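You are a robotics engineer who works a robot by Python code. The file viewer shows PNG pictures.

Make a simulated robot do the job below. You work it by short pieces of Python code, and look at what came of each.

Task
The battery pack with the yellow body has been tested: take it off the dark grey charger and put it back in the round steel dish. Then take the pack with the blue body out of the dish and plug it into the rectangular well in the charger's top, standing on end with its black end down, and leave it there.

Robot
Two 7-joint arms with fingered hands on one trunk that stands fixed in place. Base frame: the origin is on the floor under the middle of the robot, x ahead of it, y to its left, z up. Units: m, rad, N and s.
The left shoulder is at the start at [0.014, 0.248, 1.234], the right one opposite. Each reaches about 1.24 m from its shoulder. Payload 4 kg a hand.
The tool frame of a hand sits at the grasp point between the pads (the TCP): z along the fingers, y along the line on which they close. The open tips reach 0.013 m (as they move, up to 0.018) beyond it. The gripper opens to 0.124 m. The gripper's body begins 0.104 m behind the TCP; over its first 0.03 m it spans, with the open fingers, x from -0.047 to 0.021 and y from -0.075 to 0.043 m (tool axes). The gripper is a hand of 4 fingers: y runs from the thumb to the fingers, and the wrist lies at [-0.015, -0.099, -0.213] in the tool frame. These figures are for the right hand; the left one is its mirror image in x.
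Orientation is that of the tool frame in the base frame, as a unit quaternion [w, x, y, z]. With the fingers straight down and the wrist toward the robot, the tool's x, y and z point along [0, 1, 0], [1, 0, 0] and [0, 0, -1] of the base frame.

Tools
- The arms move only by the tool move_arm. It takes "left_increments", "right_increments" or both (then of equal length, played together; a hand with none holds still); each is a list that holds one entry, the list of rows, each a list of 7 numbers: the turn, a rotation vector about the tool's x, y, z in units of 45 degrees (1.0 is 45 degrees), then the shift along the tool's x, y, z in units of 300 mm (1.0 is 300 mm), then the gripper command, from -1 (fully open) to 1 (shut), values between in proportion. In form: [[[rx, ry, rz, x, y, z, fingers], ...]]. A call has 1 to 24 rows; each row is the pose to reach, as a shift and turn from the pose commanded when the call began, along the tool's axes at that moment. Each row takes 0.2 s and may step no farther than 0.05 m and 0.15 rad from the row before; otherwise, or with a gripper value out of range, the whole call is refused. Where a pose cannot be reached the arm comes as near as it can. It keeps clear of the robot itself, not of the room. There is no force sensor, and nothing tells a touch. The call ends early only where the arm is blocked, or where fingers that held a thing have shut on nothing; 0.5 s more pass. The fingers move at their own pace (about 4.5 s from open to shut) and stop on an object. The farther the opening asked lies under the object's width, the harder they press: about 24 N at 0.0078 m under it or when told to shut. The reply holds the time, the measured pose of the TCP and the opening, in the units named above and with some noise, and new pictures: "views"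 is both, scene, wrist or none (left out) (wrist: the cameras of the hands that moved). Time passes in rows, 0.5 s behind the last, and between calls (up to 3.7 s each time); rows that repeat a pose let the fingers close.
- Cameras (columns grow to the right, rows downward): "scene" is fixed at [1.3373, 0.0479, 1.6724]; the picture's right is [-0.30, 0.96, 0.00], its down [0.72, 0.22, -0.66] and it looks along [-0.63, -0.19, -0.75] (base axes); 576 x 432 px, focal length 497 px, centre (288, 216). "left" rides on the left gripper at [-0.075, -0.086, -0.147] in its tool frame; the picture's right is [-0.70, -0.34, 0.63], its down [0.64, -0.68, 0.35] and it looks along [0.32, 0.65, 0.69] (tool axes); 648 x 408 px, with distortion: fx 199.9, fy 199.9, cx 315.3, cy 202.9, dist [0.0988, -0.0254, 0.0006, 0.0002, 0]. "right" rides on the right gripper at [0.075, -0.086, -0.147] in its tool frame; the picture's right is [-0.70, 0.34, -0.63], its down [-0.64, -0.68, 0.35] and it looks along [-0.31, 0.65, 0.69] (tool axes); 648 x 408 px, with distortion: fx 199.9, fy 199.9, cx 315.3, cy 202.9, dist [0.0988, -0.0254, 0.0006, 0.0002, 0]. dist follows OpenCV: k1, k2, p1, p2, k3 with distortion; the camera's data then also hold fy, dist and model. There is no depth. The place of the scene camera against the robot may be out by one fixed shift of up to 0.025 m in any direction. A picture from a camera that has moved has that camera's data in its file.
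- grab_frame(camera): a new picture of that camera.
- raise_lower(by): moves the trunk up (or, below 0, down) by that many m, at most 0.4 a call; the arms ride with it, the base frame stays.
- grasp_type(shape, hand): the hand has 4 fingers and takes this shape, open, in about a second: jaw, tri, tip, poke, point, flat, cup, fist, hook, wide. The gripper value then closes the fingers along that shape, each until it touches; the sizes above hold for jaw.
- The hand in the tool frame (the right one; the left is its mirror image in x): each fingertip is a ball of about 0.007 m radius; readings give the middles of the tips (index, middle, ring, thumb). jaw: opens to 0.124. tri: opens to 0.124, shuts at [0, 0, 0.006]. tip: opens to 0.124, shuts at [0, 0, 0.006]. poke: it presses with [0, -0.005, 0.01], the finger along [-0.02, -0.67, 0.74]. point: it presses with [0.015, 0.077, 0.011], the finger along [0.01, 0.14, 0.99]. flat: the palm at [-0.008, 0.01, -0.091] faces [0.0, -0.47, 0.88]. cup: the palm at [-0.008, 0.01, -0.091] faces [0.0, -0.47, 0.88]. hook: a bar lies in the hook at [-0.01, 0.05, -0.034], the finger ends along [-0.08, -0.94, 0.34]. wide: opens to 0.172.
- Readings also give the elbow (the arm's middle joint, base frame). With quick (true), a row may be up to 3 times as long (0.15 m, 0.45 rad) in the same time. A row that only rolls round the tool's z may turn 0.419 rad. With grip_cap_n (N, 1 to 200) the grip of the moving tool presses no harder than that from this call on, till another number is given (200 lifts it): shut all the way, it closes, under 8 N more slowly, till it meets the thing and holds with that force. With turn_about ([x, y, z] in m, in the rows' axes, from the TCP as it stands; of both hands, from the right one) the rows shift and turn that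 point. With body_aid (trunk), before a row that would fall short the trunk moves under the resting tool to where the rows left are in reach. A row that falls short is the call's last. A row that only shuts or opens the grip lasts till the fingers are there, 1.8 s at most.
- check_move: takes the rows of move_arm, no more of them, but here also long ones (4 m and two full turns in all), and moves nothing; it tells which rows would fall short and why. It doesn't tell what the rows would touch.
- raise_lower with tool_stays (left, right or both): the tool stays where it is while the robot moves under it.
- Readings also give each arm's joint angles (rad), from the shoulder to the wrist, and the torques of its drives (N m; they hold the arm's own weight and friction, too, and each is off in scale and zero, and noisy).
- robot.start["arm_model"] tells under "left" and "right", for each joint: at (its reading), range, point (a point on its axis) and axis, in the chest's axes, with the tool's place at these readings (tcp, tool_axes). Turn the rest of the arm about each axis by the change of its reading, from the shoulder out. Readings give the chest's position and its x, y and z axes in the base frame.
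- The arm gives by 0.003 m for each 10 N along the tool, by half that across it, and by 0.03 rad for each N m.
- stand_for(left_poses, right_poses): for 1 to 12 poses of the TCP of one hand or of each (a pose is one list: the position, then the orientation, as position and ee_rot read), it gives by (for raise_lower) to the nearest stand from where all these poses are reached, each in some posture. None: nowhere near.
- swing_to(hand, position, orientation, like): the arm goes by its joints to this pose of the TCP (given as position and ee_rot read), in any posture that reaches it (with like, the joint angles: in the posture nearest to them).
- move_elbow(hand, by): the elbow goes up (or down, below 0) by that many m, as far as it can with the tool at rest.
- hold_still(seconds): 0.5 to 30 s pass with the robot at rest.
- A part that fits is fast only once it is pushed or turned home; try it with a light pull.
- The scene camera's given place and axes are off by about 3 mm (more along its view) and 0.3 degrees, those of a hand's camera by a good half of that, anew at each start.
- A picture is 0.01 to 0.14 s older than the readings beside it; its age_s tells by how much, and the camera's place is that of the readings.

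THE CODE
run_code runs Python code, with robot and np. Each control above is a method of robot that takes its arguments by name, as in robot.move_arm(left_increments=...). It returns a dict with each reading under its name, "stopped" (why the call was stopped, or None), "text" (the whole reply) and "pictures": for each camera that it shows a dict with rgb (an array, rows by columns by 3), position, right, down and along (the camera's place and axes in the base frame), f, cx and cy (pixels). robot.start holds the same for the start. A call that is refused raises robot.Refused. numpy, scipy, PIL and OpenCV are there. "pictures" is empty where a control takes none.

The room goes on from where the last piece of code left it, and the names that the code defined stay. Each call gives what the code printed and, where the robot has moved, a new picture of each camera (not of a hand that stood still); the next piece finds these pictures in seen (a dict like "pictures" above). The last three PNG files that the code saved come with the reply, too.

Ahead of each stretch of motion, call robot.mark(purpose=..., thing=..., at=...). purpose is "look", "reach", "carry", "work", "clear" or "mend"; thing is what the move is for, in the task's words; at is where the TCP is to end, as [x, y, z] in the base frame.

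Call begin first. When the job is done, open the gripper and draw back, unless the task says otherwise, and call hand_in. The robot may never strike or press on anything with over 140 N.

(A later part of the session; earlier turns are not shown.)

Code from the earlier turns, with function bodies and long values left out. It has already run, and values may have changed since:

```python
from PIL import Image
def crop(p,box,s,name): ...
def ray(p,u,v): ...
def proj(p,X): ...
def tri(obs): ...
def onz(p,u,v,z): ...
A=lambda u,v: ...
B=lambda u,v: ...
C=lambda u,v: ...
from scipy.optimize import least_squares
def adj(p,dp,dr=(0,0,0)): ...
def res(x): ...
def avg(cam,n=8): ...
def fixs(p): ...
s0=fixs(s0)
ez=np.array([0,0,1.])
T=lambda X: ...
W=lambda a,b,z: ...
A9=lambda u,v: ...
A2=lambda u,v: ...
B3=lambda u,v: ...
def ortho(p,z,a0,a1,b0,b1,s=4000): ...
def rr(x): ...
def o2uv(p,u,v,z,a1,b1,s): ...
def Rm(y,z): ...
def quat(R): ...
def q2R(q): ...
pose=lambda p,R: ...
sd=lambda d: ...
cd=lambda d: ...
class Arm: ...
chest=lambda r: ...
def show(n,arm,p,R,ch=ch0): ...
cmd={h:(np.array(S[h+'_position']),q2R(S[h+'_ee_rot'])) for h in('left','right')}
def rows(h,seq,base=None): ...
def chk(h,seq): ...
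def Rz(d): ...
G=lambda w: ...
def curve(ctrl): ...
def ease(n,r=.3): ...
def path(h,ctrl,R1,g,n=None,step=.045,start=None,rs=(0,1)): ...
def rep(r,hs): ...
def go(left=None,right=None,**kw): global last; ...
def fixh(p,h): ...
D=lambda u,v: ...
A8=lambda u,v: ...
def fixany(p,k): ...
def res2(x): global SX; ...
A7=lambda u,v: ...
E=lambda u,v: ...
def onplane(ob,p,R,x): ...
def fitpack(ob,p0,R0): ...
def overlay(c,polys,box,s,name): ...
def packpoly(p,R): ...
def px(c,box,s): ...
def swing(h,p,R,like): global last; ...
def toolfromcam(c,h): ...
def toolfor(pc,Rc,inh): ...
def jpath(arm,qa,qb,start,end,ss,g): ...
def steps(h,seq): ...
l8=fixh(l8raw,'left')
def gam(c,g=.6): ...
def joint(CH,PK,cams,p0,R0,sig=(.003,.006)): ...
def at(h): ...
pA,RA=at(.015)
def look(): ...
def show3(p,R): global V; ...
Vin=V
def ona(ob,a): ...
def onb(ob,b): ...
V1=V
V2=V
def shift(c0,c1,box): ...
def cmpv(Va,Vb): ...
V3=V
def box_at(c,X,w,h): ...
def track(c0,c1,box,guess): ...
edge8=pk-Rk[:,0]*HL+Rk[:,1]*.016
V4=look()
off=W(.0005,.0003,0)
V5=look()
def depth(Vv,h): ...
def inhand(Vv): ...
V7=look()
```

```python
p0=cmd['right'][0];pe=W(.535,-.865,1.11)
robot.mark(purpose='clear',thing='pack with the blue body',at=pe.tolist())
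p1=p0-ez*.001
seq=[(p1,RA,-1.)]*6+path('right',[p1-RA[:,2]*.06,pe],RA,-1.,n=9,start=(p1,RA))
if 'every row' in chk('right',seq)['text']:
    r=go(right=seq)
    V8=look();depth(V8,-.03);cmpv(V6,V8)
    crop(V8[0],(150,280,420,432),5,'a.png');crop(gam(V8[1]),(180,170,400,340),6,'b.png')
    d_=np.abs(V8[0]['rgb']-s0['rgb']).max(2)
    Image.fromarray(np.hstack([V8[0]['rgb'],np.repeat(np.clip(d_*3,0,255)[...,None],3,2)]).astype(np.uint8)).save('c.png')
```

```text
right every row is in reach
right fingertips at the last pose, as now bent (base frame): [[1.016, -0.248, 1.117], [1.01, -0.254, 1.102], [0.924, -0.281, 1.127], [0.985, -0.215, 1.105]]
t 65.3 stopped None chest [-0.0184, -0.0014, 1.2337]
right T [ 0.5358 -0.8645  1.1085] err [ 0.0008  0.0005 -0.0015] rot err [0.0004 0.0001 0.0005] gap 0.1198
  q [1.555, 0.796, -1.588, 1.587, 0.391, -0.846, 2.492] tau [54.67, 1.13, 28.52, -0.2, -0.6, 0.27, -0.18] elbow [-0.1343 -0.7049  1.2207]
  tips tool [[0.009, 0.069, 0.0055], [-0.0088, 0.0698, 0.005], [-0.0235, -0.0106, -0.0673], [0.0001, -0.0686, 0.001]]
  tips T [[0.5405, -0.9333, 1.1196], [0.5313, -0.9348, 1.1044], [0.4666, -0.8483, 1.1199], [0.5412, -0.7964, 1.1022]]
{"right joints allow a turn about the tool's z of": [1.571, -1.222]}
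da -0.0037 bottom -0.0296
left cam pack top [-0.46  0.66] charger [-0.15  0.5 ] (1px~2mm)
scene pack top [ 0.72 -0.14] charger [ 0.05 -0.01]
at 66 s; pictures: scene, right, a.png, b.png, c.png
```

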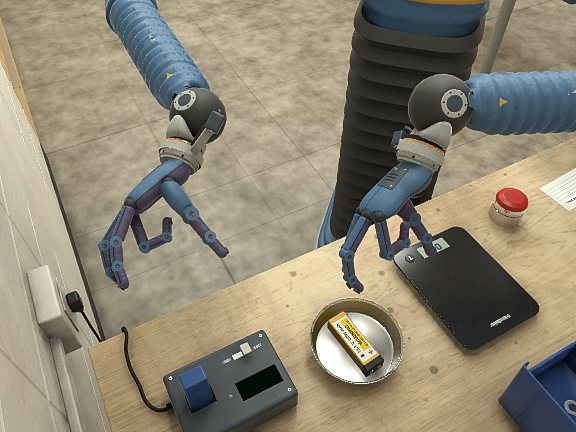

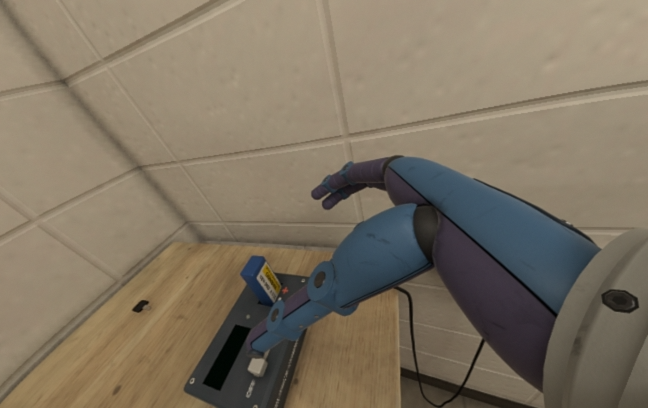

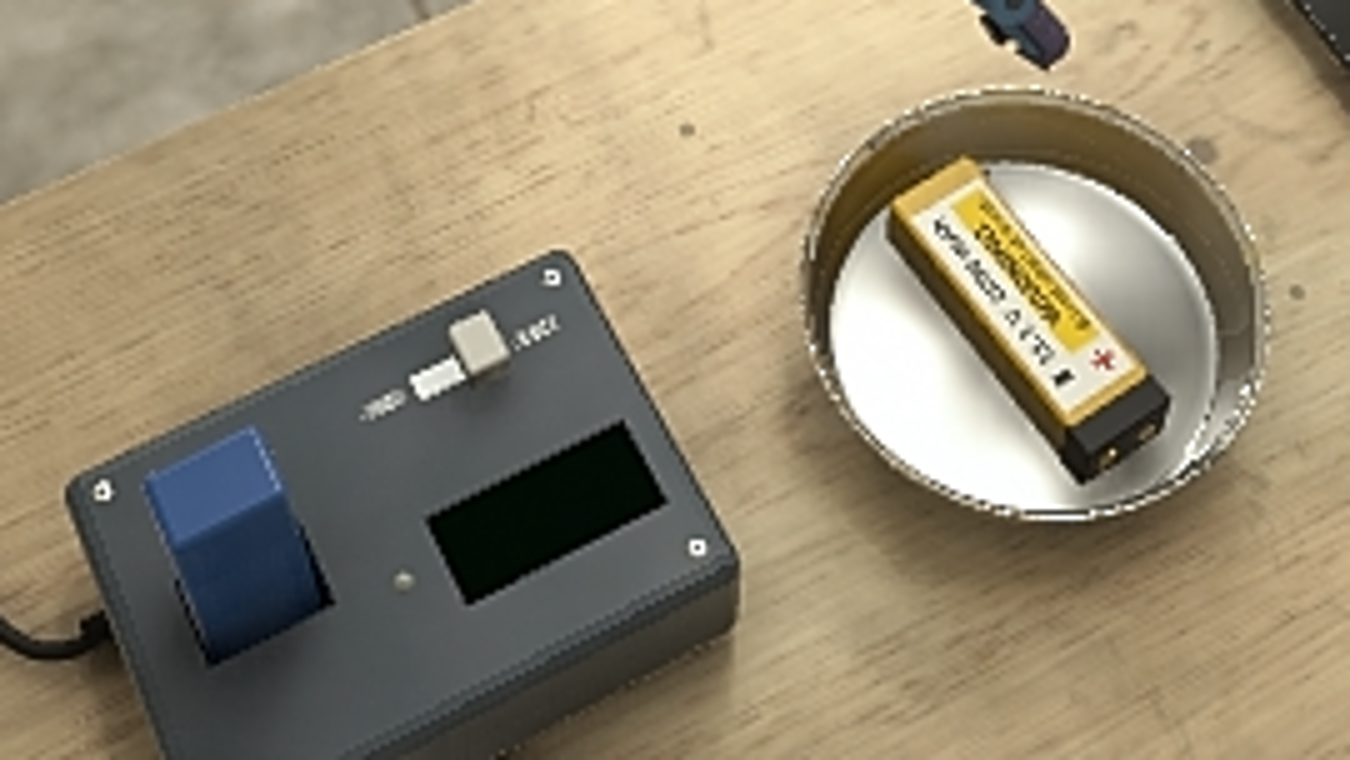

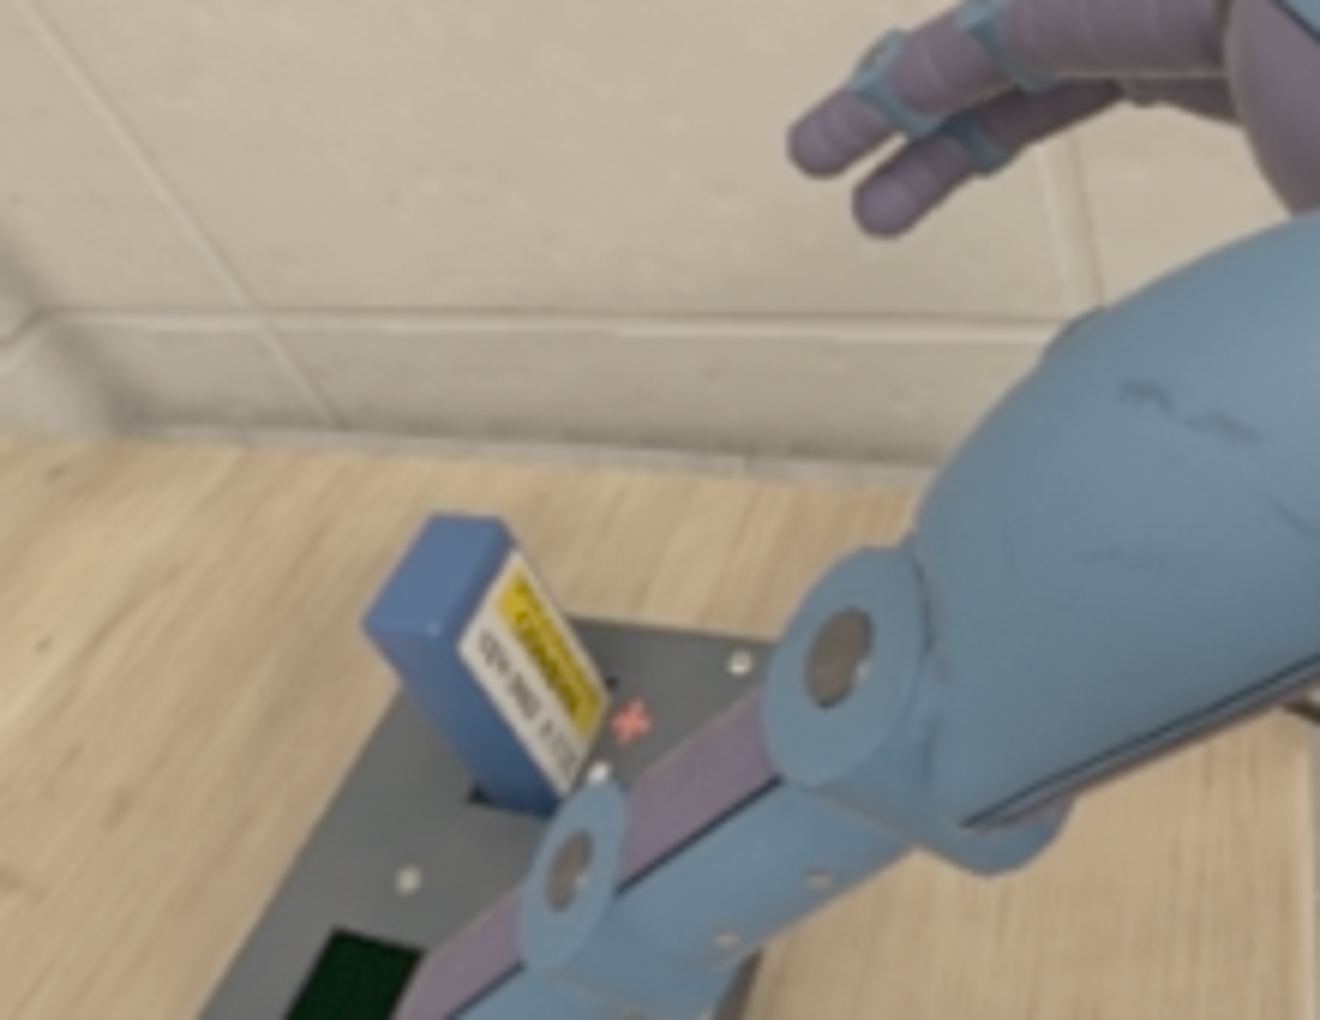

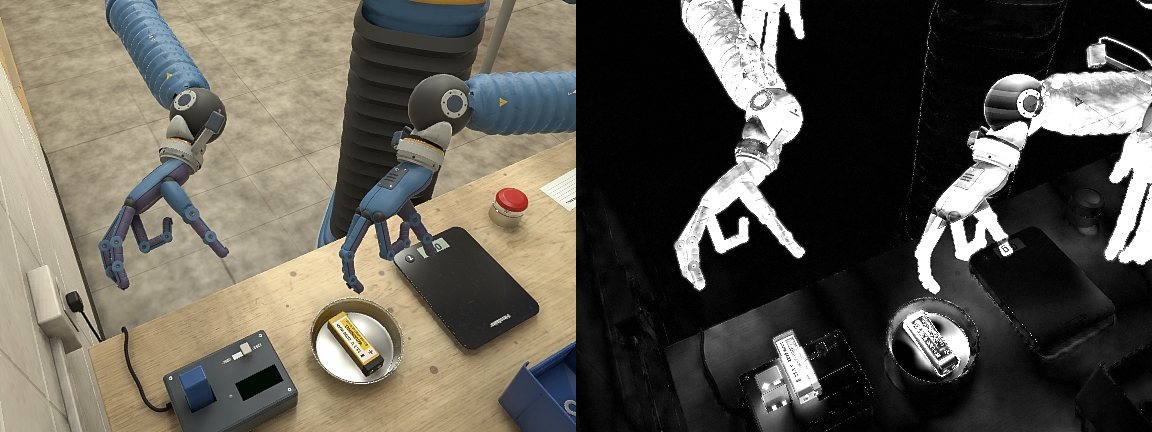

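Request:
hand_in()

```text
Handed in.
```

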